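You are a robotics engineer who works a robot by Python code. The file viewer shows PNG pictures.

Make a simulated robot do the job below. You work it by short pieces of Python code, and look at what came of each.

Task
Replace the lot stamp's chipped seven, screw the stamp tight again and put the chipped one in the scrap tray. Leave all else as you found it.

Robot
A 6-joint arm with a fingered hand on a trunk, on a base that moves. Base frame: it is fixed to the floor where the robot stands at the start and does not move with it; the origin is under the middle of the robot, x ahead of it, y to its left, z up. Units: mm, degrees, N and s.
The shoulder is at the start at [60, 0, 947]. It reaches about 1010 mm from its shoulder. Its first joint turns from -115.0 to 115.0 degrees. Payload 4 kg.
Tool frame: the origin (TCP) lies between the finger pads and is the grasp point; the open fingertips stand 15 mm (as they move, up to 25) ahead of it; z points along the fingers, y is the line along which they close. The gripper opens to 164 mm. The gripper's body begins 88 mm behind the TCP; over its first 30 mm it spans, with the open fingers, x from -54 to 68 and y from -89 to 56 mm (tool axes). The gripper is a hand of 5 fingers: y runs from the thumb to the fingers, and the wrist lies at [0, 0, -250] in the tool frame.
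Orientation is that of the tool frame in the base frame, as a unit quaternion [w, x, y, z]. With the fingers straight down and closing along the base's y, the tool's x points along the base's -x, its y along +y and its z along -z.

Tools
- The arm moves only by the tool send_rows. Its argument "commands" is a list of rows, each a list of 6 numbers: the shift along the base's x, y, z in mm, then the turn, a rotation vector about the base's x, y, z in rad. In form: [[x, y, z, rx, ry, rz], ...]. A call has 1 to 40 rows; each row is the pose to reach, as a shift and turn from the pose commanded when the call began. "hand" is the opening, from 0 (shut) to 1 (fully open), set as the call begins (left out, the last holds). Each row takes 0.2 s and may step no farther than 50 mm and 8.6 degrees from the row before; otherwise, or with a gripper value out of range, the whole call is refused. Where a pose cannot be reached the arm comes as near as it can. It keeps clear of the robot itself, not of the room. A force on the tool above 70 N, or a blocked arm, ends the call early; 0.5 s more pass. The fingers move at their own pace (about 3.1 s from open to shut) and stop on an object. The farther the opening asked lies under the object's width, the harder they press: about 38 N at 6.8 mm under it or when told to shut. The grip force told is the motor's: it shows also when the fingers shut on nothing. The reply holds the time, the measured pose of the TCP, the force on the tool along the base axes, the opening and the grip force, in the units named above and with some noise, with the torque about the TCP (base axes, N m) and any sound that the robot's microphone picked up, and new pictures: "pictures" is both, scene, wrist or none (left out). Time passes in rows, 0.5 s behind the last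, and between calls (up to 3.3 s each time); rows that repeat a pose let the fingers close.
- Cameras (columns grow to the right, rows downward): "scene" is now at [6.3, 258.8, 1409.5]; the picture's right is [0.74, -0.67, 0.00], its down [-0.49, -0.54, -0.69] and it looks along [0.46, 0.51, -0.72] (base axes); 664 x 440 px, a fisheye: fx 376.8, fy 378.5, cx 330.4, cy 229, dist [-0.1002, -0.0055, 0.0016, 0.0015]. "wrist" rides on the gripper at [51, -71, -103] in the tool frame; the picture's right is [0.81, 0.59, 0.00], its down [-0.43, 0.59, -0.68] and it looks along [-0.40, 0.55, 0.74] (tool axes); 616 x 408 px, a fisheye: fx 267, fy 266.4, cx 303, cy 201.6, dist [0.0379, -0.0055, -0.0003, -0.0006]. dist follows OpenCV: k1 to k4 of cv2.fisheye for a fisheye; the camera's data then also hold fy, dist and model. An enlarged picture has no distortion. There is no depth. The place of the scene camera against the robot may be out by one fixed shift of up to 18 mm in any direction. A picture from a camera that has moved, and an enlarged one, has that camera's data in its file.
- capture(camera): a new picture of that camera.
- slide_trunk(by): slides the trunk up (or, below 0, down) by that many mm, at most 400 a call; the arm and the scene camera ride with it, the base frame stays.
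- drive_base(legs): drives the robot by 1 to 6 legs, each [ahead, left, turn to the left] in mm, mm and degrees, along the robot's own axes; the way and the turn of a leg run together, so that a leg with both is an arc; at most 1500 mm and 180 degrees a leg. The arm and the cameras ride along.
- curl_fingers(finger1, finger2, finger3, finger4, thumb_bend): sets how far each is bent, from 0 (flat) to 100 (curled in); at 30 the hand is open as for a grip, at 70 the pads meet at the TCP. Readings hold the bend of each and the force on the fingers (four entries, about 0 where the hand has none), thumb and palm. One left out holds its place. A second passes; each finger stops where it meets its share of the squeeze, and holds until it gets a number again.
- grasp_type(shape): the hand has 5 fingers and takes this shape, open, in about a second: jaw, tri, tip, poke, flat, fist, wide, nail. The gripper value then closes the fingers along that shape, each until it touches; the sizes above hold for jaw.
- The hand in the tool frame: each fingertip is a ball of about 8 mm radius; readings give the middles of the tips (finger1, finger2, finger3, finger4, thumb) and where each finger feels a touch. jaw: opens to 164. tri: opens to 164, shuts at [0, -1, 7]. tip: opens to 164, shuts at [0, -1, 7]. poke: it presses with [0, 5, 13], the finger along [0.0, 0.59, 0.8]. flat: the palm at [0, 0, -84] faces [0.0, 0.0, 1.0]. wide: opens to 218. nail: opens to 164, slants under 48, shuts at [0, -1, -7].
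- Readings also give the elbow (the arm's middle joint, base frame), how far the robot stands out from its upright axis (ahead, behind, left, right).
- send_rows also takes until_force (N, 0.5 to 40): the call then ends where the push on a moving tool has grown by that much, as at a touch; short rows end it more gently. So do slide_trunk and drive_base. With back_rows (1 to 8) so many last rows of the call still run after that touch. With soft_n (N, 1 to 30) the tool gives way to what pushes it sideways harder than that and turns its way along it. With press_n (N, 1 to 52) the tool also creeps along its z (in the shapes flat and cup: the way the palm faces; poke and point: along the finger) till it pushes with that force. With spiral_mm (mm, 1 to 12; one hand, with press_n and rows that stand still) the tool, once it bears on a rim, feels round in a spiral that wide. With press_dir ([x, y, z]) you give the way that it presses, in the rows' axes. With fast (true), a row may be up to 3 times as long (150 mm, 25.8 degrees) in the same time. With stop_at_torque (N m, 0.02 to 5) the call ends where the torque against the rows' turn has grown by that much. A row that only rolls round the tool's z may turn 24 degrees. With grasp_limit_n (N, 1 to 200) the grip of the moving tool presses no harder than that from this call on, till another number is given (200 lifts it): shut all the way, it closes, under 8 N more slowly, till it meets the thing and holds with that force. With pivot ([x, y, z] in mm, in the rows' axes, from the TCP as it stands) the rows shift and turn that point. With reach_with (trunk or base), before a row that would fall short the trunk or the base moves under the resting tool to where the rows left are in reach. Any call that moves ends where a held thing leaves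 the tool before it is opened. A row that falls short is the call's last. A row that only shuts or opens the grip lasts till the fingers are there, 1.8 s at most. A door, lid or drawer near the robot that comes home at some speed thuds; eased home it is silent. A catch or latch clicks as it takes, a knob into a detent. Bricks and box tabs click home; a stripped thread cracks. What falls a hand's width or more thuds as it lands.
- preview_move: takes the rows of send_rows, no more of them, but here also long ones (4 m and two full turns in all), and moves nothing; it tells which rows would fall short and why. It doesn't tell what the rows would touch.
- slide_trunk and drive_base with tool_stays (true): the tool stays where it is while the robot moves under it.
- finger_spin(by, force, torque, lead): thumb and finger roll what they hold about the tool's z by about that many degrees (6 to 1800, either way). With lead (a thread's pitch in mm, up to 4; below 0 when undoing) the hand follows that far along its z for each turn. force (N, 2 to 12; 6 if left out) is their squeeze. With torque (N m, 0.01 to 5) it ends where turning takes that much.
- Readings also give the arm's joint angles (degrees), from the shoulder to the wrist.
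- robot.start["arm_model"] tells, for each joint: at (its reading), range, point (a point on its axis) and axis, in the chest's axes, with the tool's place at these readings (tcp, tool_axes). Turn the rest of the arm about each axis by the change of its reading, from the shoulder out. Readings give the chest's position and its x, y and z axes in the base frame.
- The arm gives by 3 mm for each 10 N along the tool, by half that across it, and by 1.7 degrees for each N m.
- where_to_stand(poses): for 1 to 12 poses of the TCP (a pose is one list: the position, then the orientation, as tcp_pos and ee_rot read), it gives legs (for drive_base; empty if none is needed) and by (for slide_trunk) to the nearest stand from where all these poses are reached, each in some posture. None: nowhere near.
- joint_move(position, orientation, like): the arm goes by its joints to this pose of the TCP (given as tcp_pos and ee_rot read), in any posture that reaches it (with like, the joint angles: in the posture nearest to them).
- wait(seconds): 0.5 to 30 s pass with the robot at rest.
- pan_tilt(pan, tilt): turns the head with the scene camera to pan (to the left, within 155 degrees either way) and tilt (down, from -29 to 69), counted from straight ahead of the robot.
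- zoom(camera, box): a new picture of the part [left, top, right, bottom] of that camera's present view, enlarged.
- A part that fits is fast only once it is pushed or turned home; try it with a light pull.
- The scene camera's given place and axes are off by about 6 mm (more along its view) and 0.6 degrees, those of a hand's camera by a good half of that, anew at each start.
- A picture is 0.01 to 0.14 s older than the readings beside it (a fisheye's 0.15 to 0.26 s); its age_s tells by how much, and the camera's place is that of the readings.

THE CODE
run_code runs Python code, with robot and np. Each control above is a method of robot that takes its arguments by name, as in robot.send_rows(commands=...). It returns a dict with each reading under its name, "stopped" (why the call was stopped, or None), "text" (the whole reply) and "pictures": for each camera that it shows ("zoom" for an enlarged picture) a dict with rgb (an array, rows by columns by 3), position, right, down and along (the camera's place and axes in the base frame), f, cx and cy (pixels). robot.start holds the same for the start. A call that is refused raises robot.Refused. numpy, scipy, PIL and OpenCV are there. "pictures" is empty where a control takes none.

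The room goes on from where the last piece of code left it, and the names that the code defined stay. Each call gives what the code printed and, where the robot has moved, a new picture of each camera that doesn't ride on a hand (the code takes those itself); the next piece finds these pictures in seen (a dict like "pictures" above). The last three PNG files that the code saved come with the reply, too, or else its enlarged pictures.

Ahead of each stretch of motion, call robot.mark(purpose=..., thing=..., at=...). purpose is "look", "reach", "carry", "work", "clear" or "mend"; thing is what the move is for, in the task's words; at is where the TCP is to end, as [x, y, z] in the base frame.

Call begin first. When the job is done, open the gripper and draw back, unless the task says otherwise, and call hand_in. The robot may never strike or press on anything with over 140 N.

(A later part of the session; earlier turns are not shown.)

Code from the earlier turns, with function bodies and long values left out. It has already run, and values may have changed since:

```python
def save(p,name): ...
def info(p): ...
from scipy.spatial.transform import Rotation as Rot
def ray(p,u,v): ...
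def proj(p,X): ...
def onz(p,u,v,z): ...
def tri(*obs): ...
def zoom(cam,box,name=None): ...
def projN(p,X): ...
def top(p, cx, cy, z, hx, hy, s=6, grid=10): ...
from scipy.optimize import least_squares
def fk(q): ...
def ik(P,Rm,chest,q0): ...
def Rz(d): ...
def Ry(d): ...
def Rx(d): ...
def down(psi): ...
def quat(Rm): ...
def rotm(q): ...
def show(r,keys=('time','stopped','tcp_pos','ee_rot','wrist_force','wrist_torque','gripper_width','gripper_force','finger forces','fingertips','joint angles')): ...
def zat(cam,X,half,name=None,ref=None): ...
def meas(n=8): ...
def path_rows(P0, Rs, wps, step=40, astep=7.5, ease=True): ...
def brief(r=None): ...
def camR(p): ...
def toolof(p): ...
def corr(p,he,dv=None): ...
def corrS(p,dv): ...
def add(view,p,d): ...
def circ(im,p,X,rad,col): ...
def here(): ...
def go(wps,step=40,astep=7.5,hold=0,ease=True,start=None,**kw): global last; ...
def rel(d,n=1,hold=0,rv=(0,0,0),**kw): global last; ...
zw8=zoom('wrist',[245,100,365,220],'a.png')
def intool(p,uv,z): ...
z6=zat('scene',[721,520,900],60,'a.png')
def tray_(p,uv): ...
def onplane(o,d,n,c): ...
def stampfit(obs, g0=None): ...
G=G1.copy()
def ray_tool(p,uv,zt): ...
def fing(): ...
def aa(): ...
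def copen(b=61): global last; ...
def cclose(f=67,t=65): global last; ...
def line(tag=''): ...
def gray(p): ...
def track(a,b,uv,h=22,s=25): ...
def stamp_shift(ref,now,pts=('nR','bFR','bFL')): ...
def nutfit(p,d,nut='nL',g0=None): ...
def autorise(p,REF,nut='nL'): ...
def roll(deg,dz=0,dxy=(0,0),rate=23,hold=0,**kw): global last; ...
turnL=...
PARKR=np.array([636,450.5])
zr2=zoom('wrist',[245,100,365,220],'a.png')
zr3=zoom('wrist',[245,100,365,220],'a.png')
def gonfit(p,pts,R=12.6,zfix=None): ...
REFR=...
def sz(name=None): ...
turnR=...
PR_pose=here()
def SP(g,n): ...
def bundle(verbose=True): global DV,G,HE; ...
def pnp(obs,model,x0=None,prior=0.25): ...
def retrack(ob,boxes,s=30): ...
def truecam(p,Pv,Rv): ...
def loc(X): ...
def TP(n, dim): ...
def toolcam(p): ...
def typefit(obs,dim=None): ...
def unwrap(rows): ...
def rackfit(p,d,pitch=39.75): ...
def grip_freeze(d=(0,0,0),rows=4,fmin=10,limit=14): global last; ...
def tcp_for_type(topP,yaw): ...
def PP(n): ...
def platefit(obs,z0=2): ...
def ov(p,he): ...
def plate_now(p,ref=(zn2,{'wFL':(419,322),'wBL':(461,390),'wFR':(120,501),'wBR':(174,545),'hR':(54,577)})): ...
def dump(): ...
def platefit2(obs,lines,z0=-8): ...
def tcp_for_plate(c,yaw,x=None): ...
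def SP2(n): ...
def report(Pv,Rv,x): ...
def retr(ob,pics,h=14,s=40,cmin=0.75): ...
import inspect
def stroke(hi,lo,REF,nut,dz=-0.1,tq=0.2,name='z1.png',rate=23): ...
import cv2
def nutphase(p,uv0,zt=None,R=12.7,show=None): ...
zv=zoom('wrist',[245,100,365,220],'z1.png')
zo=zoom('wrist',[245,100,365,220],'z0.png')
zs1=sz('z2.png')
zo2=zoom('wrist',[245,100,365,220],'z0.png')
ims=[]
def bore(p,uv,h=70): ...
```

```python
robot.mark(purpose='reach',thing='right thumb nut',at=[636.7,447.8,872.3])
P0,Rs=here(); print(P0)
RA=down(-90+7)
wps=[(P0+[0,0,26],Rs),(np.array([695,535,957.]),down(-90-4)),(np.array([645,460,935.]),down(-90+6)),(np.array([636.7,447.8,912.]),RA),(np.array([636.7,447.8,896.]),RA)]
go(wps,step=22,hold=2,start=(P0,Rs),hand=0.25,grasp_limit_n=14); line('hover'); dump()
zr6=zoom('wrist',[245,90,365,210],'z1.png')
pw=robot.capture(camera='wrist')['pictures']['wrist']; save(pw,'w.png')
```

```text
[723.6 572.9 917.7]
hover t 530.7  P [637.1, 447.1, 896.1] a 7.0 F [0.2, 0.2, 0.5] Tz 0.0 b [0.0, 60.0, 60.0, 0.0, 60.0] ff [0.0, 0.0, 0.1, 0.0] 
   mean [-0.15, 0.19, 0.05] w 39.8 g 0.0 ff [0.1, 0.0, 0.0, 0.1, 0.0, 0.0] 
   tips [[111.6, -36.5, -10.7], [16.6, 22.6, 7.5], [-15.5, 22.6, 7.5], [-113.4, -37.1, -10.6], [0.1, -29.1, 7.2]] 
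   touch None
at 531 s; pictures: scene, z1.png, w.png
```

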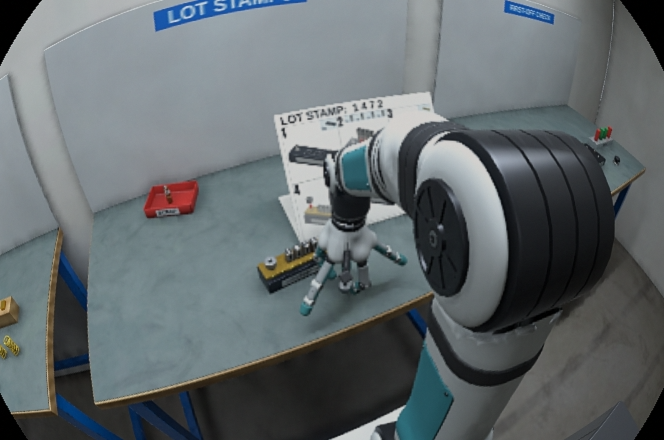

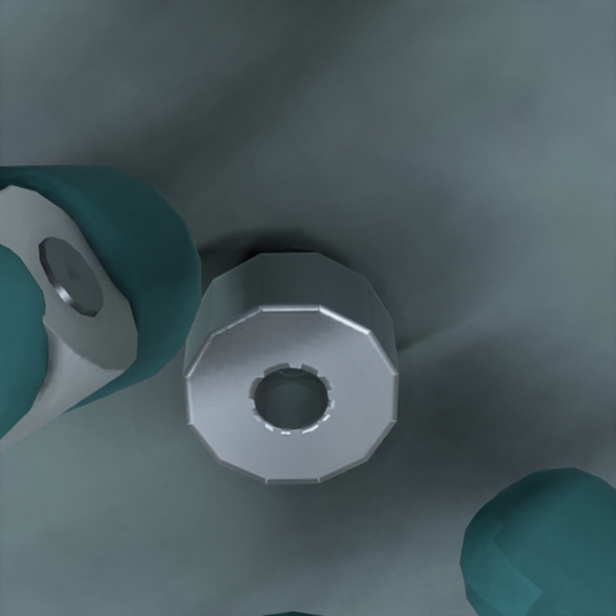

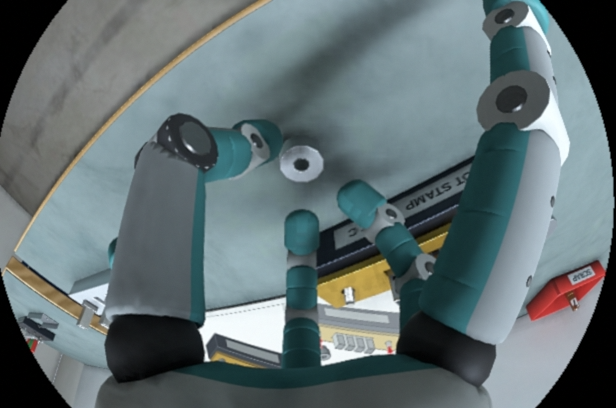

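```python
V=[(261,306),(322,306),(371,331),(398,375),(397,421),(368,461),(319,483),(265,482),(217,461),(187,422),(185,377),(212,332)]
print(gonfit(zr6,V,R=12.7)); print(gonfit(zr6,V,R=12.7,zfix=22.3))
print(toolof(zr6)[0],here()[0])
```

```text
(array([-0.1, -0.9, 21.2]), array([ -0.8,  -0.2, -21.2]), np.float64(873.48), 0.8)
(array([-0.6, -0.2, 22.3]), array([ -0.1,  -0.5, -22.3]), np.float64(12.81), 0.8)
[637.5 447.3 894.7] [637.3 447.2 895.4]
at 531 s; pictures: none, as the robot has not moved
```

```python
robot.mark(purpose='reach',thing='right thumb nut',at=[637,447.3,872.3])
rows=[[0.1,-0.1,-5,0,0,0],[0.3,-0.3,-13,0,0,0],[0.3,-0.3,-20,0,0,0],[0.3,-0.3,-23.5,0,0,0]]
last=robot.send_rows(commands=rows); line('down')
zr7=zoom('wrist',[245,100,365,220],'z0.png')
if np.linalg.norm(last['wrist_force'])<4:
    grip_freeze(rows=4); dump()
zr8=zoom('wrist',[245,100,365,220],'z1.png')
pw=robot.capture(camera='wrist')['pictures']['wrist']; save(pw,'w.png')
```

```text
down t 531.9  P [638.1, 447.6, 873.9] a 7.0 F [0.1, -0.2, -0.4] Tz 0.01 b [0.0, 60.0, 60.0, 0.0, 60.0] ff [0.0, 0.0, 0.0, 0.1] 
close t 534.2  P [638.2, 447.6, 873.9] a 7.0 F [0.1, 0.3, -0.2] Tz -0.01 b [23.0, 65.0, 66.0, 20.0, 65.0] ff [8.3, 7.7, 0.0, 13.0] 
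freeze t 535.2  P [638.2, 447.6, 873.9] a 7.0 F [-0.4, 0.1, -0.6] Tz 0.01 b [13.0, 65.0, 66.0, 14.0, 65.0] ff [7.5, 7.7, 0.0, 12.5] 
13.6 [[106.1, -34.7, -4.7], [10.2, 15.7, 6.0], [-9.8, 14.3, 6.5], [-102.7, -32.5, -2.2], [-0.3, -16.7, 5.9]] [None, [8.5, 11.2, 6.3], [-6.9, 9.6, 5.4], None, [0.9, -12.3, 5.7]]
   mean [0.12, -0.09, -0.1] w 92.7 g 13.6 ff [0.1, 7.5, 7.7, 0.0, 12.5, 0.0] 
   tips [[106.1, -34.7, -4.7], [10.2, 15.7, 6.0], [-9.8, 14.3, 6.5], [-102.7, -32.5, -2.2], [-0.3, -16.7, 5.9]] 
   touch [None, [8.5, 11.2, 6.3], [-6.9, 9.6, 5.4], None, [0.9, -12.3, 5.7]]
at 535 s; pictures: scene, z0.png, z1.png, w.png
```

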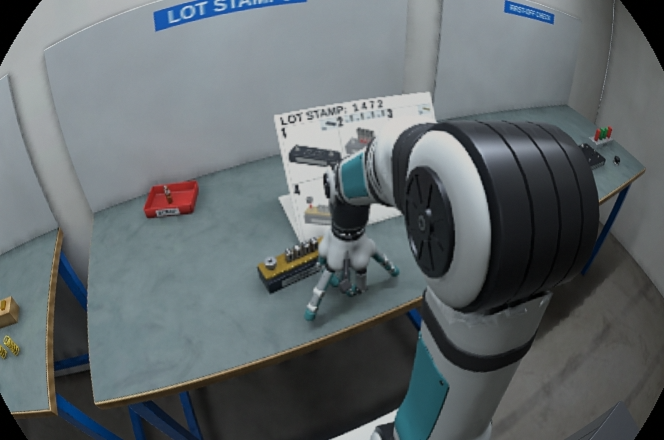

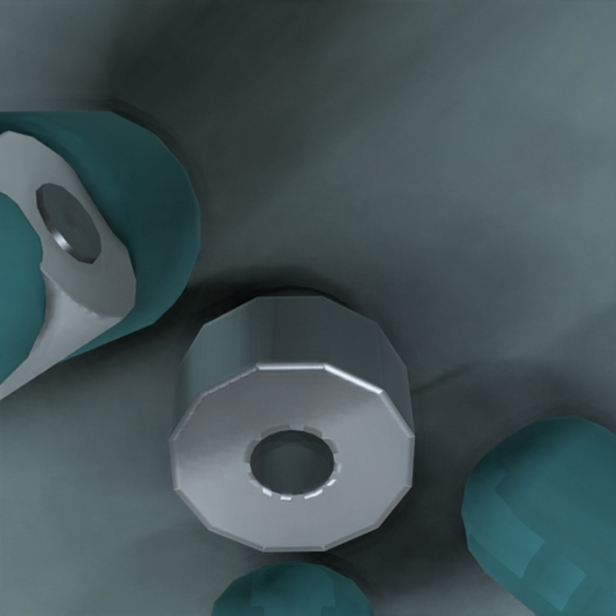

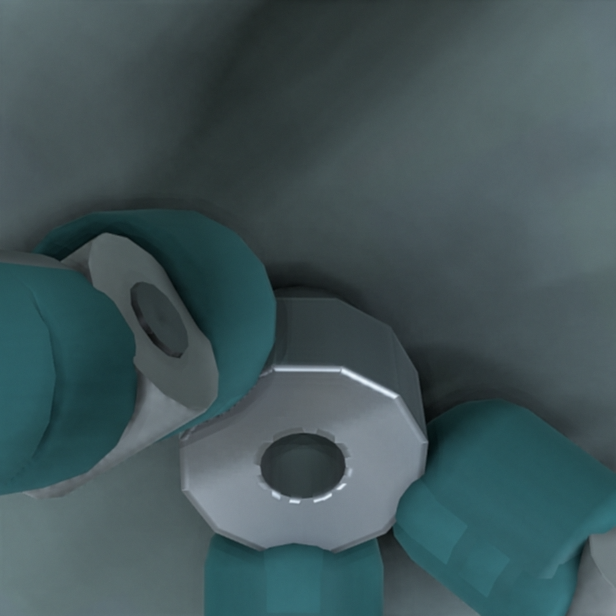

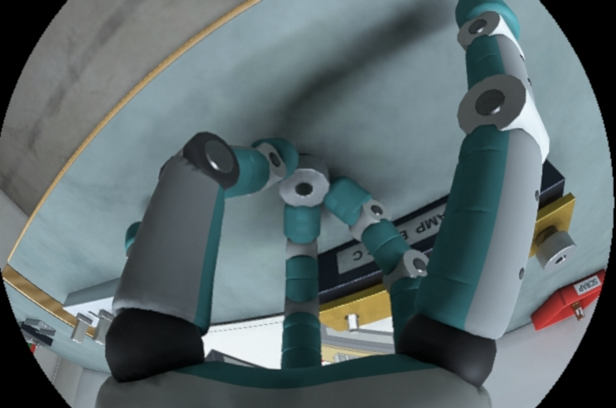

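```python
robot.mark(purpose='carry',thing='right thumb nut',at=[741.1,430.6,922])
P0,Rs=here(); print(P0)
RB=down(-90+31)
wps=[(P0+[0,0,10],Rs),(P0+[4,-1,40],down(-90+10)),(np.array([675,441,945.]),down(-90+18)),(np.array([725,433,947.]),down(-90+29)),(np.array([741.5,430.8,941.]),RB)]
go(wps,step=18,hold=3,start=(P0,Rs)); line('hover'); dump()
zr9=zoom('wrist',[245,100,365,220],'z1.png')
pw=robot.capture(camera='wrist')['pictures']['wrist']; save(pw,'w.png')
zr10=zoom('wrist',[230,30,390,190],'z2.png')
```

```text
[638.6 447.4 873.8]
hover t 538.0  P [743.9, 430.8, 938.4] a 30.9 F [0.0, -0.3, -0.2] Tz -0.02 b [11.0, 65.0, 66.0, 13.0, 65.0] ff [7.5, 7.7, 0.1, 12.5] 
   mean [0.34, -0.26, -0.33] w 95.1 g 14.4 ff [0.0, 7.5, 7.7, 0.1, 12.5, 0.0] 
   tips [[108.1, -35.5, -6.7], [10.2, 15.7, 6.0], [-9.8, 14.3, 6.5], [-104.0, -33.6, -2.9], [-0.3, -16.7, 5.9]] 
   touch [None, [9.7, 11.1, 6.2], [-6.4, 9.9, 6.1], None, [0.3, -11.8, 5.4]]
at 538 s; pictures: scene, z1.png, w.png, z2.png
```

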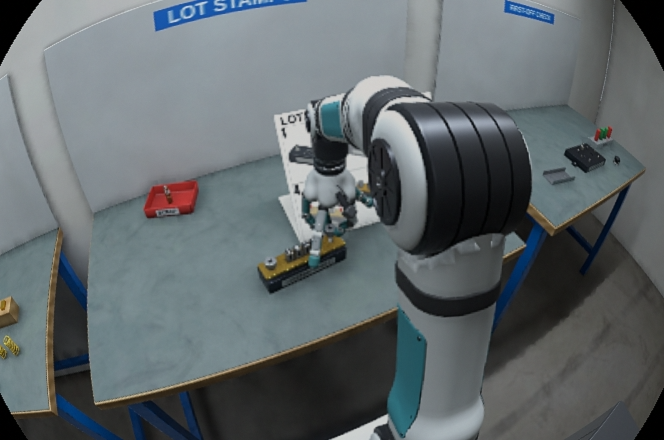

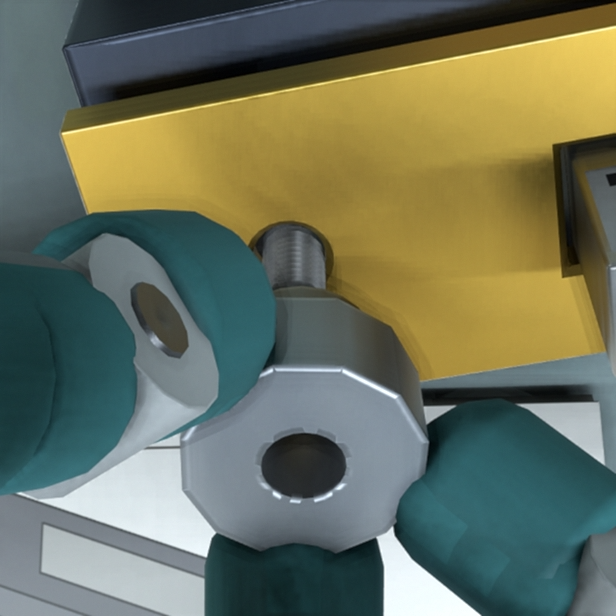

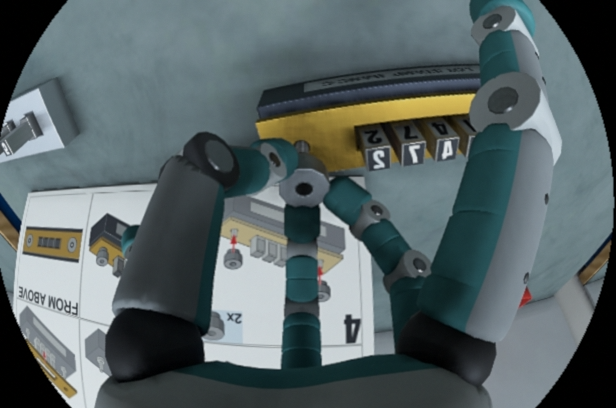

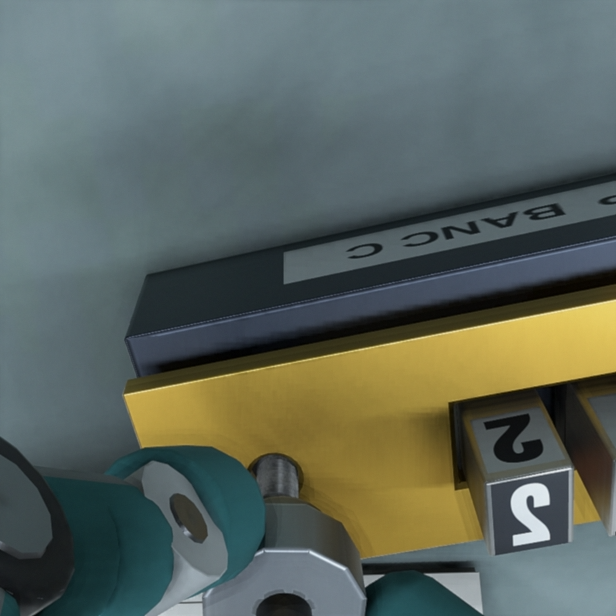

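```python
zr11=zoom('wrist',[380,70,500,190],'z3.png')
for n in ['pFR','tFR','bFR','hR','sR','wFR','wBR','2FR','2FL','2BR','2BL','4FR','4BR','4FL','4BL','1FR','1BR']:
    print(n,np.round(proj(corr(zr9,HE),SP(G,n))),np.round(proj(corr(zr10,HE),SP(G,n))),np.round(proj(corr(zr11,HE),SP(G,n))))
def nut6(p,topv,lowv,R=12.7):
    """6-DoF pose of the nut head in the tool frame; topv/lowv: {k:uv}, k = vertex number"""
    q=corr(p,HE); Pt,Rt=toolof(p)
    def res(x):
        Rn=Rot.from_rotvec(np.radians([x[3],x[4],0])).as_matrix(); out=[]
        for d,h in ((topv,0),(lowv,x[6])):
            for k,uv in d.items():
                a=np.radians(x[5])+k*np.pi/6; X=x[:3]+Rn@[R*np.cos(a),R*np.sin(a),h]; out.append(proj(q,Pt+Rt@X)-np.array(uv))
        out.append([(x[6]-12)/1.0]); return np.concatenate(out)
    s=min((least_squares(res,[0,0,0,0,0,ph,12]) for ph in range(0,360,60)),key=lambda s:s.cost)
    return np.round(s.x,2),round(float(np.sqrt(np.mean(s.fun**2))),2)
print('free on bench',nut6(zr7,{0:(258,364),1:(328,364),2:(384,391),3:(414,436),4:(413,487),5:(380,528),6:(324,550),7:(262,550),8:(207,527),9:(173,487),10:(170,438),11:(201,392)},{0:(258,297),1:(324,296),2:(378,322),3:(407,367),11:(203,324)}))
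print('held',nut6(zr9,{0:(272,370),1:(342,368),2:(399,396),3:(427,442),6:(333,552),8:(215,532),9:(182,491),10:(181,442)},{1:(338,297),2:(392,326),3:(419,371),0:(273,298)}))
```

```text
pFR [ 74. 126.] [132. 390.] [-424.  345.]
tFR [70. 33.] [130. 328.] [-426.  279.]
bFR [101. -61.] [150. 266.] [-405.  214.]
hR [303. 251.] [284. 473.] [-263.  432.]
sR [304. 303.] [284. 507.] [-263.  469.]
wFR [569. 131.] [459. 394.] [-77. 349.]
wBR [578. 265.] [465. 482.] [-71. 442.]
2FR [623. 248.] [495. 470.] [-39. 430.]
2FL [755. 224.] [582. 455.] [ 53. 413.]
2BR [628. 360.] [498. 544.] [-36. 508.]
2BL [751. 339.] [579. 531.] [ 50. 494.]
4FR [1028.  175.] [762. 422.] [244. 379.]
4BR [1005.  297.] [747. 503.] [228. 464.]
4FL [1171.  149.] [857. 405.] [344. 361.]
4BL [1137.  274.] [835. 488.] [321. 449.]
1FR [1243.  136.] [904. 397.] [395. 352.]
1BR [1204.  263.] [879. 481.] [368. 441.]
free on bench (array([  0.7,  -2. ,  -1.3,   0.6,  -0.1, 290.8,  11.6]), 0.9)
held (array([  1.8,  -1.6,  -2.4,   1.4,   0.4, 291.9,  11.7]), 0.9)
at 538 s; pictures: z3.png
```

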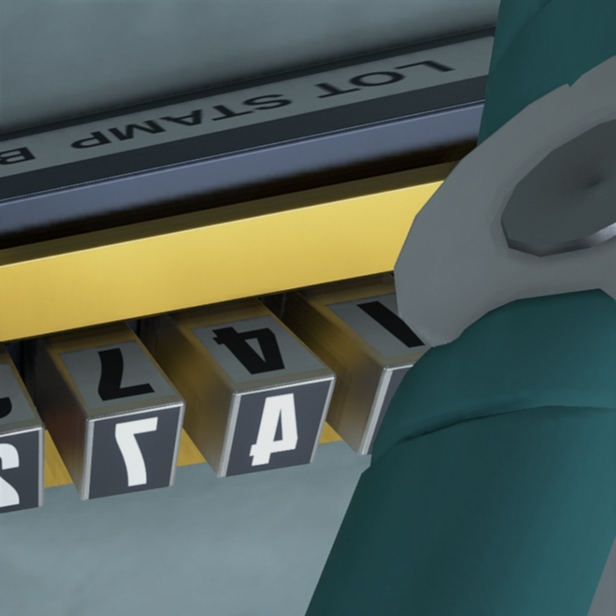

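```python
obs=[(zr9,{'pFR':(62,133),'tFR':(64,45),'wFR':(553,144),'wBR':(562,277),'hR':(292,258)}),
     (zr10,{'bFR':(147,275),'2FR':(487,481),'2FL':(574,466),'2BR':(490,556),'2BL':(573,542)}),
     (zr11,{'4FR':(232,392),'4FL':(335,375),'4BR':(219,477),'4BL':(311,463),'1FR':(383,368)})]
Pt,Rt,rms=pnp(obs,lambda n:SP(G,n)); print(Pt,rms,Rot.from_matrix(Rt@down(-90).T).as_rotvec(degrees=True))
nt=ray_tool(zr9,(303,464),-0.6); nt2=ray_tool(zr9,(303,464),-2.0); print(nt,nt2)
for v in (nt,nt2):
    X=Pt+Rt@v; print('nut top',X,loc(X),'seated',loc(SP(G,'nR')))
# the same for the left nut when it went on, for comparison
print(here()[0],toolof(zr9)[0])
```

```text
[742.4 431.3 938.1] 2.1 [-0.5  0.2 31.3]
[ 1.1 -0.8 -0.6] [ 1.8 -1.7 -2. ]
nut top [741.1 431.8 938.7] [  0.2 -70.3  84.8] seated [  0.  -71.6  64.7]
nut top [740.  431.9 940.1] [ -1.  -70.1  86.2] seated [  0.  -71.6  64.7]
[743.5 430.2 938.6] [743.2 429.7 938.9]
at 538 s; pictures: none, as the robot has not moved
```

```python
robot.mark(purpose='carry',thing='right thumb nut',at=[743,429.5,923])
c=(0.5,-1.3)
rows=[[c[0]*0.6,c[1]*0.6,-2,0,0,0],[c[0],c[1],-4.5,0,0,0]]+[[c[0],c[1],-z,0,0,0] for z in (7,9,11,12.5,14,15,16,17,18)]
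last=robot.send_rows(commands=rows,until_force=3); line('down'); dump()
zr12=zoom('wrist',[245,100,365,220],'z1.png')
zr13=zoom('wrist',[230,30,390,190],'z2.png')
```

```text
down t 539.7 stopped in row 6: the force on the tool changed by as much as was asked; the commanded pose now lies on the row's line, as far along as the tool got P [741.8, 429.7, 930.7] a 30.9 F [0.2, 0.4, -1.0] Tz -0.04 b [11.0, 65.0, 66.0, 13.0, 65.0] ff [7.7, 7.8, 0.1, 12.3] 
   mean None w 95.1 g 13.3 ff [0.0, 7.7, 7.8, 0.1, 12.3, 0.0] 
   tips [[108.1, -35.5, -6.7], [10.2, 15.7, 6.0], [-9.8, 14.3, 6.5], [-104.0, -33.6, -2.9], [-0.3, -16.7, 5.9]] 
   touch [None, [9.2, 10.9, 5.2], [-7.3, 9.4, 5.7], None, [0.8, -12.1, 5.7]]
at 540 s; pictures: scene, z1.png, z2.png
```

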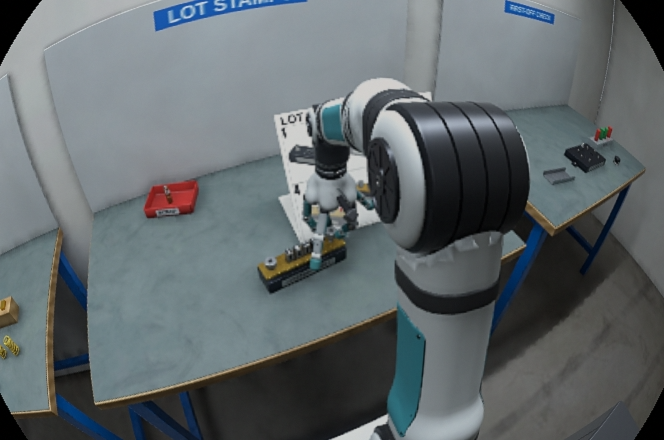

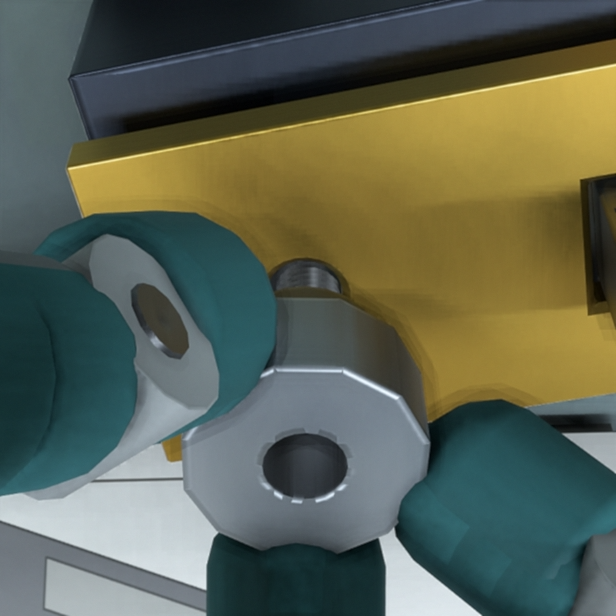

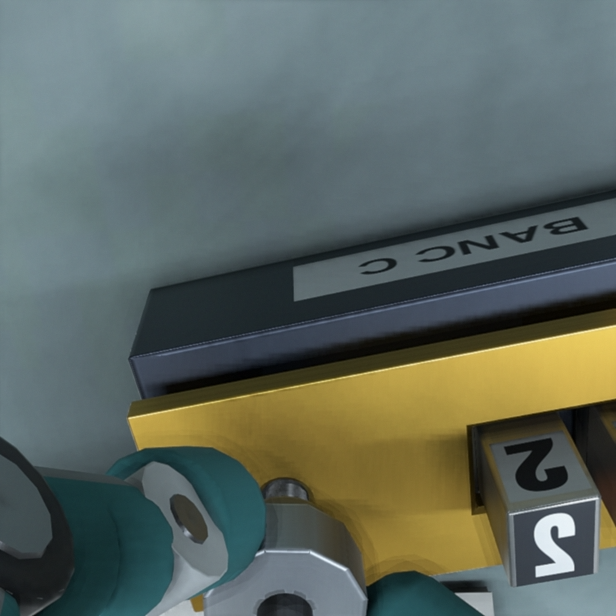

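```python
obs=[(zr12,{'pFR':(68,169),'tFR':(70,78),'wFR':(581,179),'wBR':(587,315),'pBR':(170,460)}),
     (zr13,{'bFR':(151,290),'2FR':(509,514),'2FL':(600,498),'2BR':(511,587),'2BL':(597,574)})]
Pt,Rt,rms=pnp(obs,lambda n:SP(G,n)); print(Pt,rms,Rot.from_matrix(Rt@down(-90).T).as_rotvec(degrees=True))
for zt_ in (-0.6,-2.0):
    X=Pt+Rt@ray_tool(zr12,(305,465),zt_); print('nut top',X,loc(X))
print(here()[0],toolof(zr12)[0])
# the same estimate on the seated left nut tells the scale of gonfit's depth
print(nut6(zo2,{0:(281,369),1:(348,371),2:(403,399),3:(431,447),4:(429,497),5:(393,537),6:(336,556),7:(272,554),8:(218,528),9:(189,482),10:(189,433),11:(223,391)},{0:(281,297),1:(346,297),2:(397,326),11:(223,323)}))
print(nut6(zr12,{0:(273,370),1:(344,369),2:(401,397),3:(429,443),6:(335,552),8:(216,532),9:(183,491),10:(183,442)},{1:(340,298),2:(393,326),3:(420,371),0:(274,299)}))
```

```text
[741.7 429.4 930. ] 2.7 [-0.4 -0.1 31.5]
nut top [740.7 430.2 930.6] [ -0.5 -71.9  76.7]
nut top [739.5 430.2 932. ] [ -1.7 -71.7  78.1]
[741.4 429.7 930.4] [741.  429.7 930.2]
(array([  1.6,  -0.6,  -1.2,  -0.7,   0.6, -67. ,  12.4]), 2.13)
(array([  1.9,  -1.6,  -2.5,   1.7,   0.6, 291.9,  11.7]), 0.89)
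at 540 s; pictures: none, as the robot has not moved
```

```python
c=(1.3,0.3)
rows=[[c[0],c[1],0.3,0,0,0],[c[0],c[1],0,0,0,0]]+[[c[0],c[1],-z,0,0,0] for z in (1,2,3.5,5,6.5,7.5,8.5,9.5)]
last=robot.send_rows(commands=rows,until_force=3); line('down'); dump()
zr12=zoom('wrist',[245,100,365,220],'z1.png')
zr13=zoom('wrist',[230,30,390,190],'z2.png')
```

```text
down t 542.1 stopped in row 9: the force on the tool changed by as much as was asked; the commanded pose now lies on the row's line, as far along as the tool got P [742.7, 430.2, 923.0] a 30.9 F [-1.7, 0.5, 0.6] Tz 0.04 b [11.0, 65.0, 66.0, 13.0, 65.0] ff [7.0, 7.0, 0.1, 13.1] 
   mean None w 95.1 g 13.8 ff [0.1, 7.0, 7.0, 0.1, 13.1, 0.1] 
   tips [[108.1, -35.5, -6.7], [12.3, 15.4, 6.2], [-8.4, 13.2, 6.4], [-104.0, -33.6, -2.9], [-0.3, -16.7, 5.9]] 
   touch [None, [10.1, 10.6, 5.8], [-5.7, 8.6, 6.6], None, [0.8, -12.0, 5.7]]
at 542 s; pictures: scene, z1.png, z2.png
```

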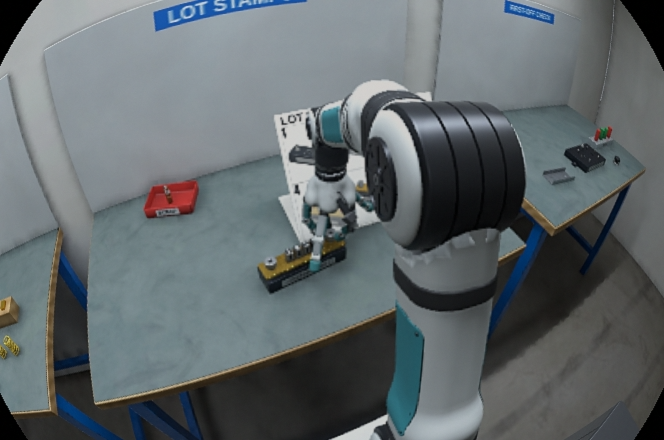

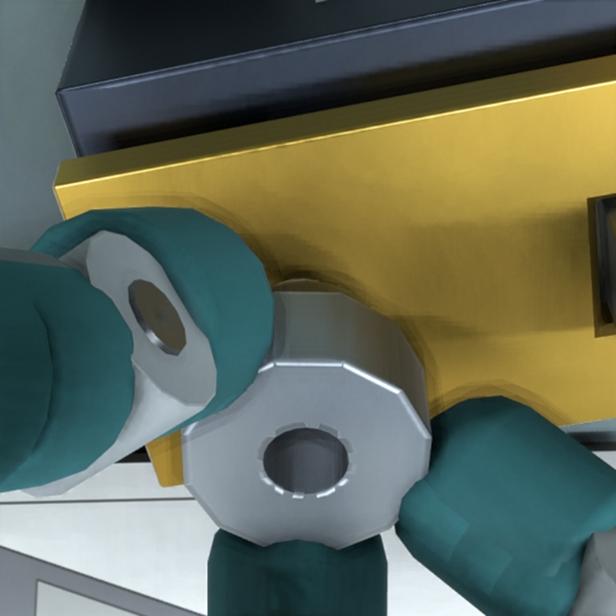

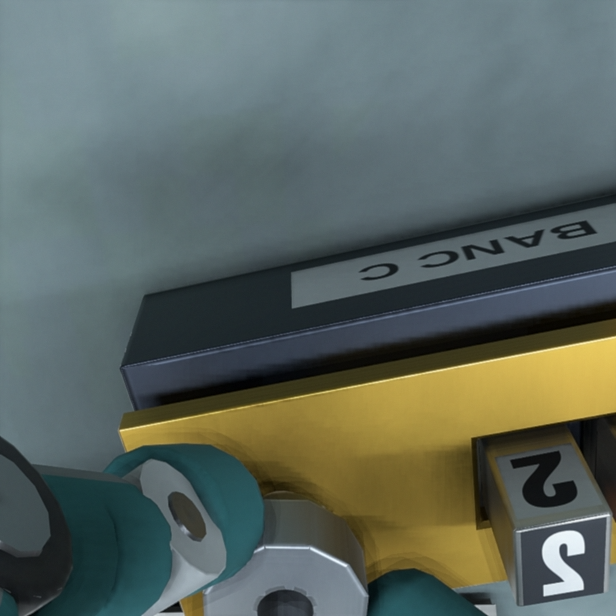

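```python
robot.mark(purpose='work',thing='right thumb nut',at=[742.5,430.2,922])
roll(-22,rate=6,hold=1,press_n=4); line('turn'); dump()
last=robot.curl_fingers(finger1=0,finger4=0,finger2=61,finger3=61,thumb_bend=61); line('open')
z0=zoom('wrist',[245,100,365,220],'z0.png')
pw=robot.capture(camera='wrist')['pictures']['wrist']; save(pw,'w.png')
save(REFR[0],'ref.png'); print(REFR[1], toolof(REFR[0])[0])
```

```text
turn t 543.4  P [743.0, 429.2, 922.2] a 9.0 F [-3.7, -1.5, 3.9] Tz 0.07 b [11.0, 65.0, 66.0, 13.0, 65.0] ff [6.7, 7.1, 0.0, 15.4] 
   mean None w 95.0 g 13.9 ff [0.1, 6.7, 7.1, 0.0, 15.4, 0.0] 
   tips [[108.1, -35.5, -6.7], [12.4, 14.7, 5.5], [-7.8, 13.8, 6.8], [-104.0, -33.6, -2.9], [-0.7, -18.6, 6.1]] 
   touch [None, [9.8, 9.2, 6.0], [-5.5, 8.0, 6.1], None, [2.0, -12.5, 5.4]]
open t 544.6  P [743.7, 429.9, 921.1] a 9.0 F [-0.9, -0.8, -0.6] Tz 0.01 b [2.0, 61.0, 61.0, 14.0, 61.0] ff [0.1, 0.1, 0.0, 0.1] 
{'pFR': (136, 513), 'pBR': (468, 508), 'tBR': (506, 443), 'tFR': (99, 450), 'nR': (299, 472), '2BR': (379, 192), '2FR': (209, 193)} [740.2 434.7 923.3]
at 545 s; pictures: scene, z0.png, w.png, ref.png
```

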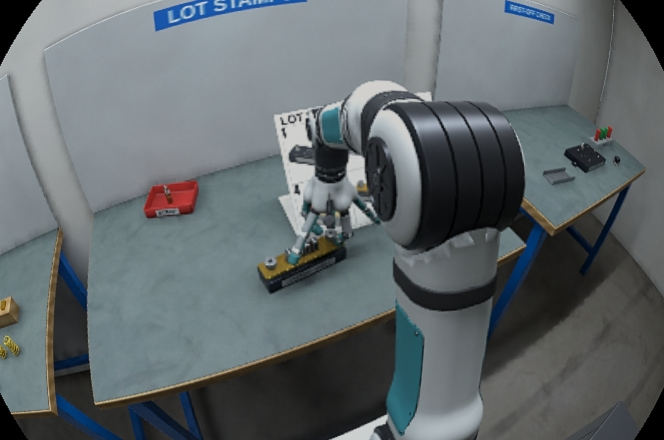

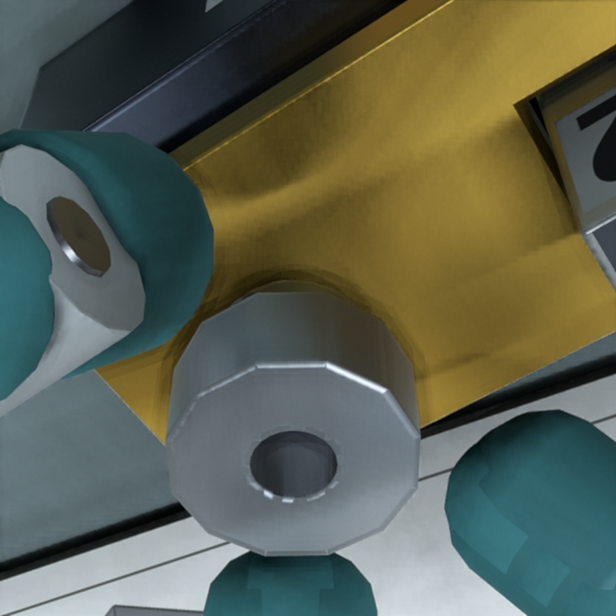

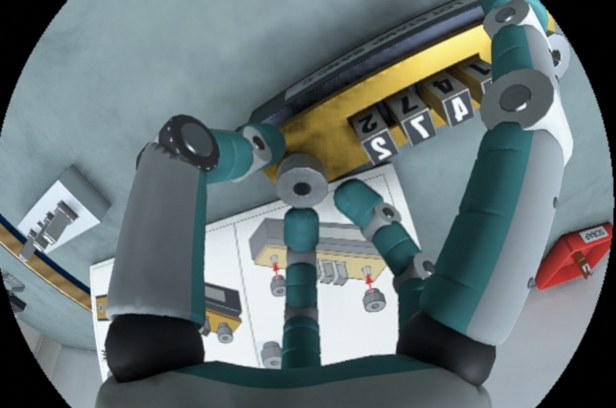

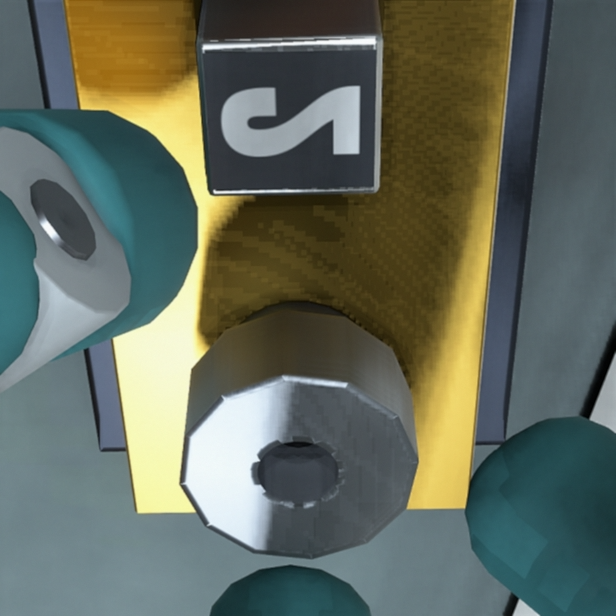

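```python
Pt,Rt=toolof(z0); v=ray_tool(z0,(292,463),-2.5); off=Rt@(v-[0,-0.8,v[2]]); print(v,off)
off=np.clip(off[:2]*0.7,-1.5,1.5)
roll(31-aa(),dz=0.0,dxy=off,grasp_limit_n=16); line('back')
last=robot.curl_fingers(finger1=0,finger4=0,finger2=67,finger3=67,thumb_bend=66); line('close')
if last['bend'][0]<3:
    roll(-80,dz=-0.5,hold=1,stop_at_torque=0.2); line('turn'); dump()
z1=zoom('wrist',[245,100,365,220],'z1.png')
print(autorise(z1,REFR,'nR'))
pw=robot.capture(camera='wrist')['pictures']['wrist']; save(pw,'w.png')
z2=sz('z2.png')
```

```text
[ 1.2 -2.8 -2.5] [-2.2  0.9 -0. ]
back t 545.3  P [742.4, 431.4, 922.0] a 31.3 F [-0.3, 0.3, -0.3] Tz 0.03 b [2.0, 61.0, 61.0, 13.0, 61.0] ff [0.0, 0.0, 0.1, 0.0] 
close t 546.6  P [741.4, 431.8, 921.7] a 31.1 F [-3.3, -1.7, 2.5] Tz 0.01 b [2.0, 63.0, 64.0, 10.0, 67.0] ff [3.9, 3.3, 0.0, 8.4] 
turn t 547.9  P [741.6, 430.9, 920.0] a -48.9 F [-2.1, 2.5, 0.2] Tz 0.02 b [2.0, 65.0, 65.0, 10.0, 66.0] ff [5.5, 6.4, 0.0, 9.8] 
   mean None w 99.5 g 10.9 ff [0.1, 5.5, 6.4, 0.0, 9.8, 0.0] 
   tips [[110.9, -35.9, -10.4], [10.2, 14.0, 8.1], [-11.2, 12.6, 9.1], [-107.7, -35.0, -6.2], [0.0, -19.4, 7.5]] 
   touch [None, [6.3, 9.6, 7.9], [-6.8, 9.4, 8.1], None, [0.0, -13.6, 8.0]]
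(('rise -3.87 rms 21.3 nut top in tool', array([-3.8,  2.2,  4.5]), 'base', array([-1.4, -4.2, -4.5]), array([731.2, 497. ,   7. , 856.8])), 4)
at 548 s; pictures: scene, z1.png, w.png, z2.png
```

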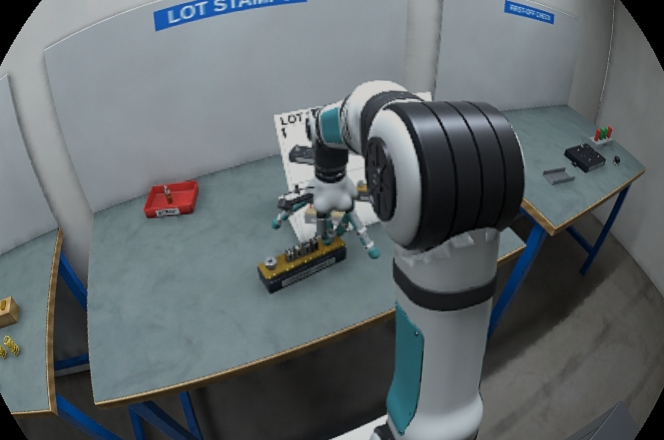

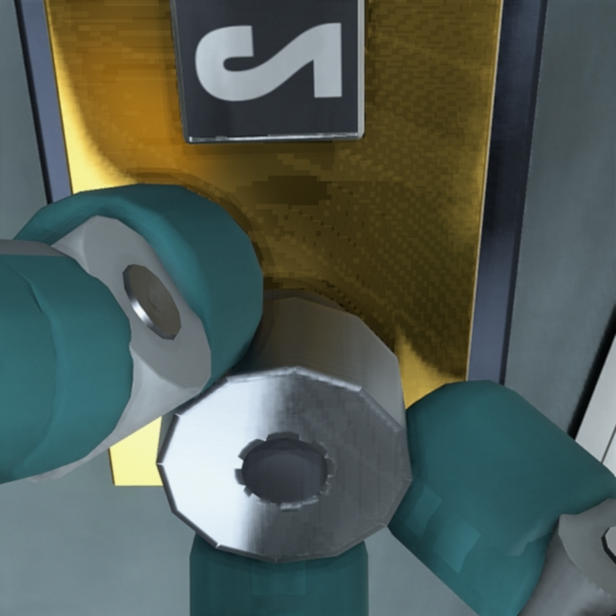

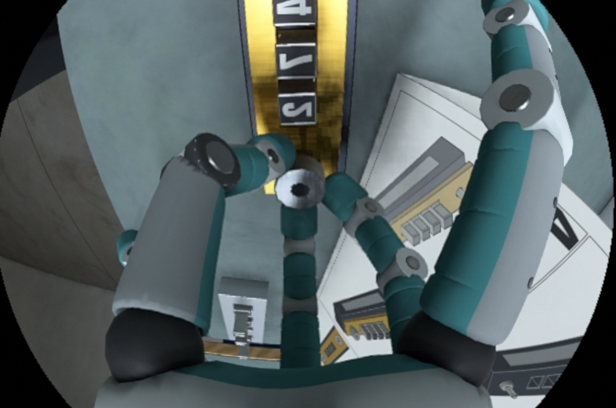

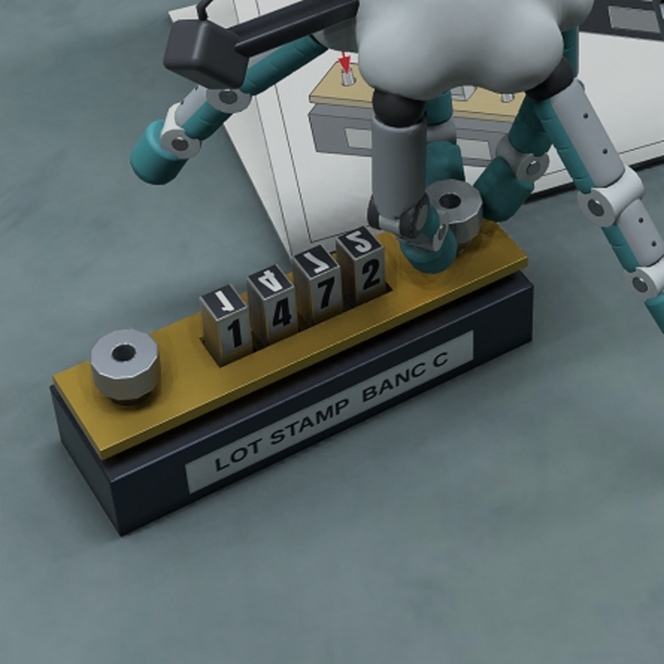

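```python
za_=zoom('scene',[272,226,332,286]); 
ref_=zs1['rgb']; now_=z2['rgb']
save({'rgb':np.hstack([cv2.resize(ref_[190:400,180:420],None,fx=2.5,fy=2.5,interpolation=cv2.INTER_CUBIC),cv2.resize(now_[190:400,180:420],None,fx=2.5,fy=2.5,interpolation=cv2.INTER_CUBIC)])},'cmp.png')
zw_=zoom('wrist',[238,0,358,120],'z3.png')
print(nutfit(z1,{'pFR':(114,486),'2FR':(188,142),'2BR':(365,139),'nR':(285,471)},'nR'))
print(nutfit(REFR[0],REFR[1],'nR'))
```

```text
('rise 4.43 rms 1.0 nut top in tool', array([ 0.1, -2.8, -3. ]), 'base', array([-1.8,  2.2,  3. ]), array([732.5, 503.6,   5.7, 855.9]))
('rise -0.19 rms 1.3 nut top in tool', array([-1.8,  2.8,  3.5]), 'base', array([ 0.4, -3.3, -3.5]), array([733.1, 502.6,   6. , 855.3]))
at 548 s; pictures: cmp.png, z3.png
```

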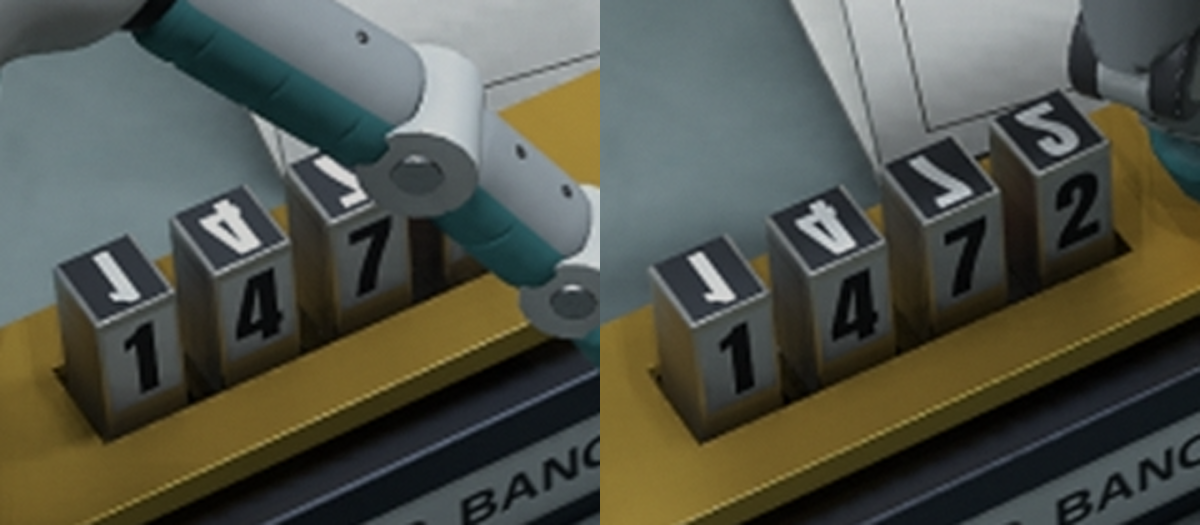

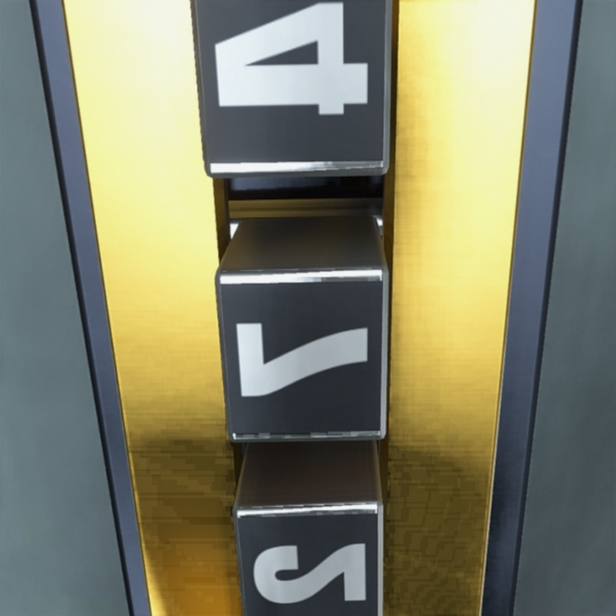

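```python
REFR2=(z1,{'pFR':(114,486),'2FR':(188,142),'2BR':(365,139),'nR':(285,471)})
def stroke(hi,lo,REF,nut,dz=-0.1,tq=0.2,name='z1.png',rate=23,dxy=(0,0)):
    global last,zlast
    last=robot.curl_fingers(finger1=0,finger4=0,finger2=61,finger3=61,thumb_bend=61)
    if last['bend'][0]>4: line('idle finger bent'); return 'bent'
    roll(hi-aa(),dz=0.15,dxy=dxy)
    cclose(67,66); g=list(last['finger forces'][1:5]); a0=aa()
    roll(lo-aa(),dz=dz-0.15,hold=1,stop_at_torque=tq,rate=rate); line('turn %.0f'%(aa()-a0))
    z=zlast=zoom('wrist',[245,100,365,220],name)
    try:
        r=autorise(z,REF,nut); print('    ',r[0][0],r[0][1],r[0][3],r[1],g)
    except Exception as e: print('    no fit',e)
    return last['stopped'] or last['wrist_torque'][2]>0.11
for i in range(6):
    if stroke(31,-49,REFR2,'nR',dz=-0.1,dxy=((-0.5,1.0) if i==0 else (0,0))): break
z2=sz('z2.png')
```

```text
turn -80 t 553.6  P [741.5, 433.8, 920.5] a -49.3 F [3.6, -1.3, 0.2] Tz 0.07 b [2.0, 64.0, 64.0, 9.0, 65.0] ff [7.3, 6.6, 0.0, 6.6] 
     rise 4.34 rms 1.2 nut top in tool [-0.7 -1.3 -3.7] [-1.3  0.5  3.7] 4 [3.2, 2.8, 0.0, 5.2]
turn -80 t 558.4  P [742.6, 432.9, 920.5] a -49.0 F [1.3, 1.0, 1.5] Tz 0.0 b [2.0, 63.0, 64.0, 9.0, 65.0] ff [5.0, 4.6, 0.0, 6.6] 
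     rise 3.83 rms 0.4 nut top in tool [-0.6 -0.7 -2.3] [-0.9  0.2  2.3] 4 [3.0, 3.3, 0.0, 5.2]
turn -80 t 563.5  P [742.6, 433.3, 921.1] a -49.0 F [3.1, 1.1, 0.2] Tz 0.03 b [2.0, 64.0, 63.0, 9.0, 66.0] ff [5.5, 5.5, 0.1, 6.7] 
     rise 3.70 rms 1.2 nut top in tool [-1.  -1.  -2.9] [-1.4  0.2  2.9] 4 [2.6, 4.1, 0.0, 6.4]
turn -79 t 568.6  P [742.5, 431.5, 918.9] a -48.8 F [1.9, -0.1, 0.2] Tz 0.02 b [2.0, 64.0, 64.0, 8.0, 65.0] ff [4.1, 6.2, 0.0, 5.5] 
     rise 3.29 rms 0.8 nut top in tool [-0.6 -1.3 -1.8] [-1.3  0.6  1.8] 4 [2.6, 2.6, 0.0, 4.1]
turn -80 t 573.7  P [742.0, 432.2, 921.1] a -49.3 F [2.5, -0.1, -0.7] Tz 0.03 b [2.0, 65.0, 64.0, 8.0, 66.0] ff [6.5, 6.0, 0.1, 7.1] 
     rise 3.04 rms 0.8 nut top in tool [-1.  -1.2 -2.4] [-1.5  0.3  2.4] 4 [4.0, 3.2, 0.1, 6.8]
turn -80 t 578.8  P [741.4, 432.6, 920.7] a -49.0 F [-0.3, -2.1, 2.6] Tz 0.0 b [2.0, 64.0, 64.0, 7.0, 66.0] ff [4.1, 3.5, 0.1, 5.0] 
     rise 2.77 rms 0.4 nut top in tool [-0.5 -0.7 -1.4] [-0.8  0.2  1.4] 4 [3.5, 3.1, 0.1, 8.0]
at 579 s; pictures: scene, z1.png, z2.png
```

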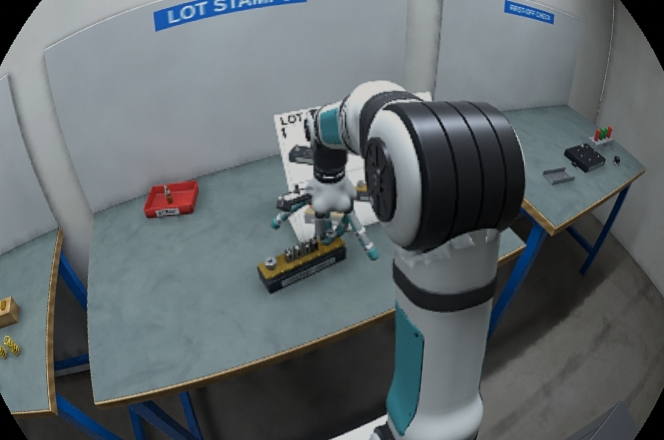

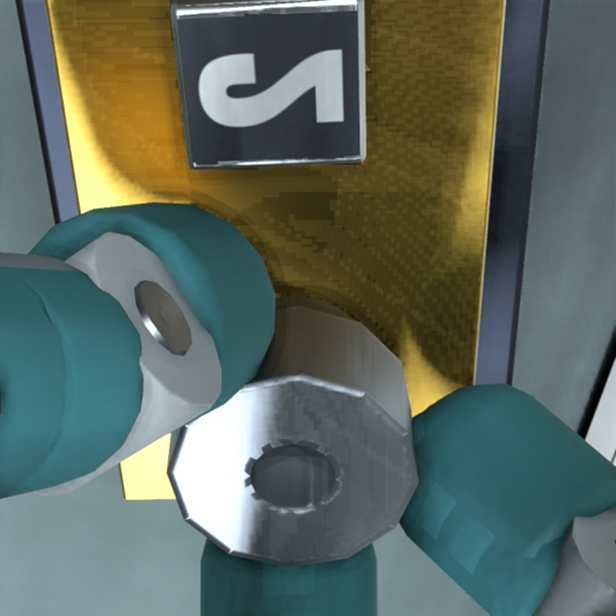

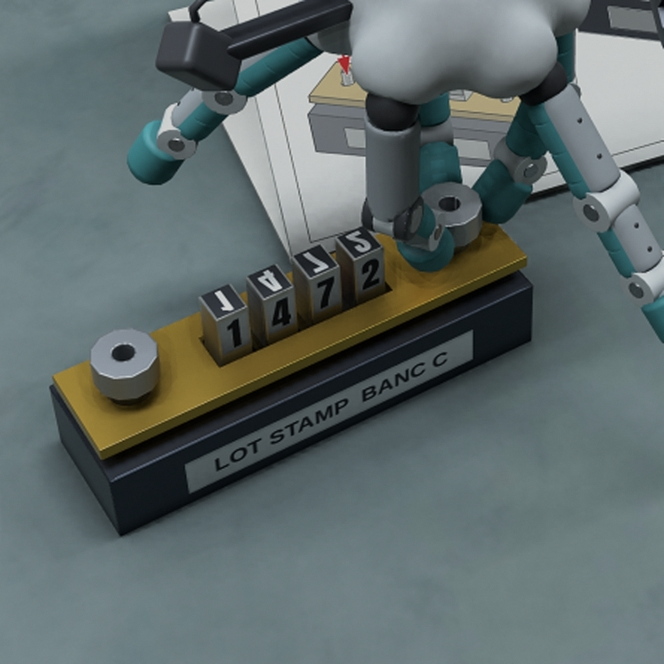

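```python
for i in range(9):
    if stroke(31,-49,REFR2,'nR',dz=-0.14,dxy=((-0.4,0.0) if i==0 else (0,0))): break
z2=sz('z2.png')
```

```text
turn -80 t 584.2  P [741.4, 432.8, 921.8] a -49.1 F [5.7, 0.3, -0.6] Tz 0.03 b [2.0, 64.0, 64.0, 5.0, 67.0] ff [3.7, 4.7, 0.0, 4.8] 
     rise 2.42 rms 0.8 nut top in tool [-0.5 -1.1 -2. ] [-1.1  0.5  2. ] 4 [3.0, 3.4, 0.0, 9.7]
turn -80 t 589.3  P [742.9, 433.1, 920.3] a -49.3 F [2.4, 0.2, -0.8] Tz 0.02 b [2.0, 64.0, 64.0, 0.0, 66.0] ff [5.6, 5.7, 0.0, 6.6] 
     rise 2.32 rms 0.9 nut top in tool [-0.5 -0.6 -1.6] [-0.8  0.2  1.6] 4 [2.9, 3.7, 0.0, 4.7]
turn -80 t 594.5  P [741.5, 431.4, 920.1] a -49.1 F [5.9, 1.6, -0.2] Tz 0.01 b [2.0, 65.0, 64.0, 0.0, 66.0] ff [6.2, 5.7, 0.0, 4.6] 
     rise 2.22 rms 0.3 nut top in tool [-0.5 -1.4 -1.2] [-1.3  0.7  1.2] 4 [2.9, 2.8, 0.1, 5.8]
turn -80 t 599.7  P [741.1, 432.1, 921.0] a -49.0 F [2.9, 1.3, 1.8] Tz 0.03 b [2.0, 64.0, 64.0, 0.0, 66.0] ff [5.2, 2.1, 0.0, 3.5] 
     rise 1.90 rms 0.3 nut top in tool [-0.8 -0.8 -1.1] [-1.1  0.1  1.1] 4 [3.7, 2.6, 0.1, 2.9]
turn -80 t 605.0  P [741.5, 432.3, 919.7] a -49.1 F [1.3, 0.9, 3.1] Tz 0.02 b [2.0, 64.0, 64.0, 0.0, 66.0] ff [5.0, 3.0, 0.0, 6.3] 
     rise 1.42 rms 1.0 nut top in tool [-0.3 -1.  -1.5] [-0.9  0.5  1.5] 4 [3.4, 2.8, 0.0, 4.6]
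turn -80 t 610.3  P [740.6, 433.8, 920.1] a -49.1 F [3.2, -0.4, 1.6] Tz 0.07 b [2.0, 64.0, 63.0, 0.0, 65.0] ff [3.6, 2.6, 0.1, 1.4] 
     rise 1.15 rms 0.6 nut top in tool [-0.3  0.3  0.1] [-0.  -0.4 -0.1] 4 [2.8, 3.2, 0.0, 4.7]
turn -80 t 615.5  P [741.1, 432.0, 920.4] a -49.3 F [2.1, 2.6, 2.7] Tz -0.02 b [2.0, 64.0, 63.0, 0.0, 66.0] ff [4.8, 2.3, 0.1, 5.9] 
     rise 1.14 rms 0.8 nut top in tool [-0.9 -0.1  0.1] [-0.8 -0.5 -0.1] 4 [3.1, 2.6, 0.1, 3.9]
turn -80 t 620.5  P [741.9, 432.4, 917.6] a -49.3 F [2.3, 1.9, -0.2] Tz 0.04 b [2.0, 64.0, 63.0, 0.0, 66.0] ff [5.7, 5.3, 0.0, 6.9] 
     rise 1.14 rms 21.4 nut top in tool [  3.5  -7.4 -11.4] [-2.2  7.9 11.4] 4 [2.9, 3.2, 0.0, 7.2]
turn -80 t 625.5  P [741.1, 433.3, 919.6] a -49.3 F [2.5, 0.8, 2.2] Tz 0.02 b [2.0, 64.0, 63.0, 0.0, 67.0] ff [5.3, 5.3, 0.0, 6.0] 
     rise 0.36 rms 1.4 nut top in tool [-0.7 -1.3 -0.6] [-1.4  0.5  0.6] 4 [3.0, 3.5, 0.1, 6.6]
at 625 s; pictures: scene, z1.png, z2.png
```

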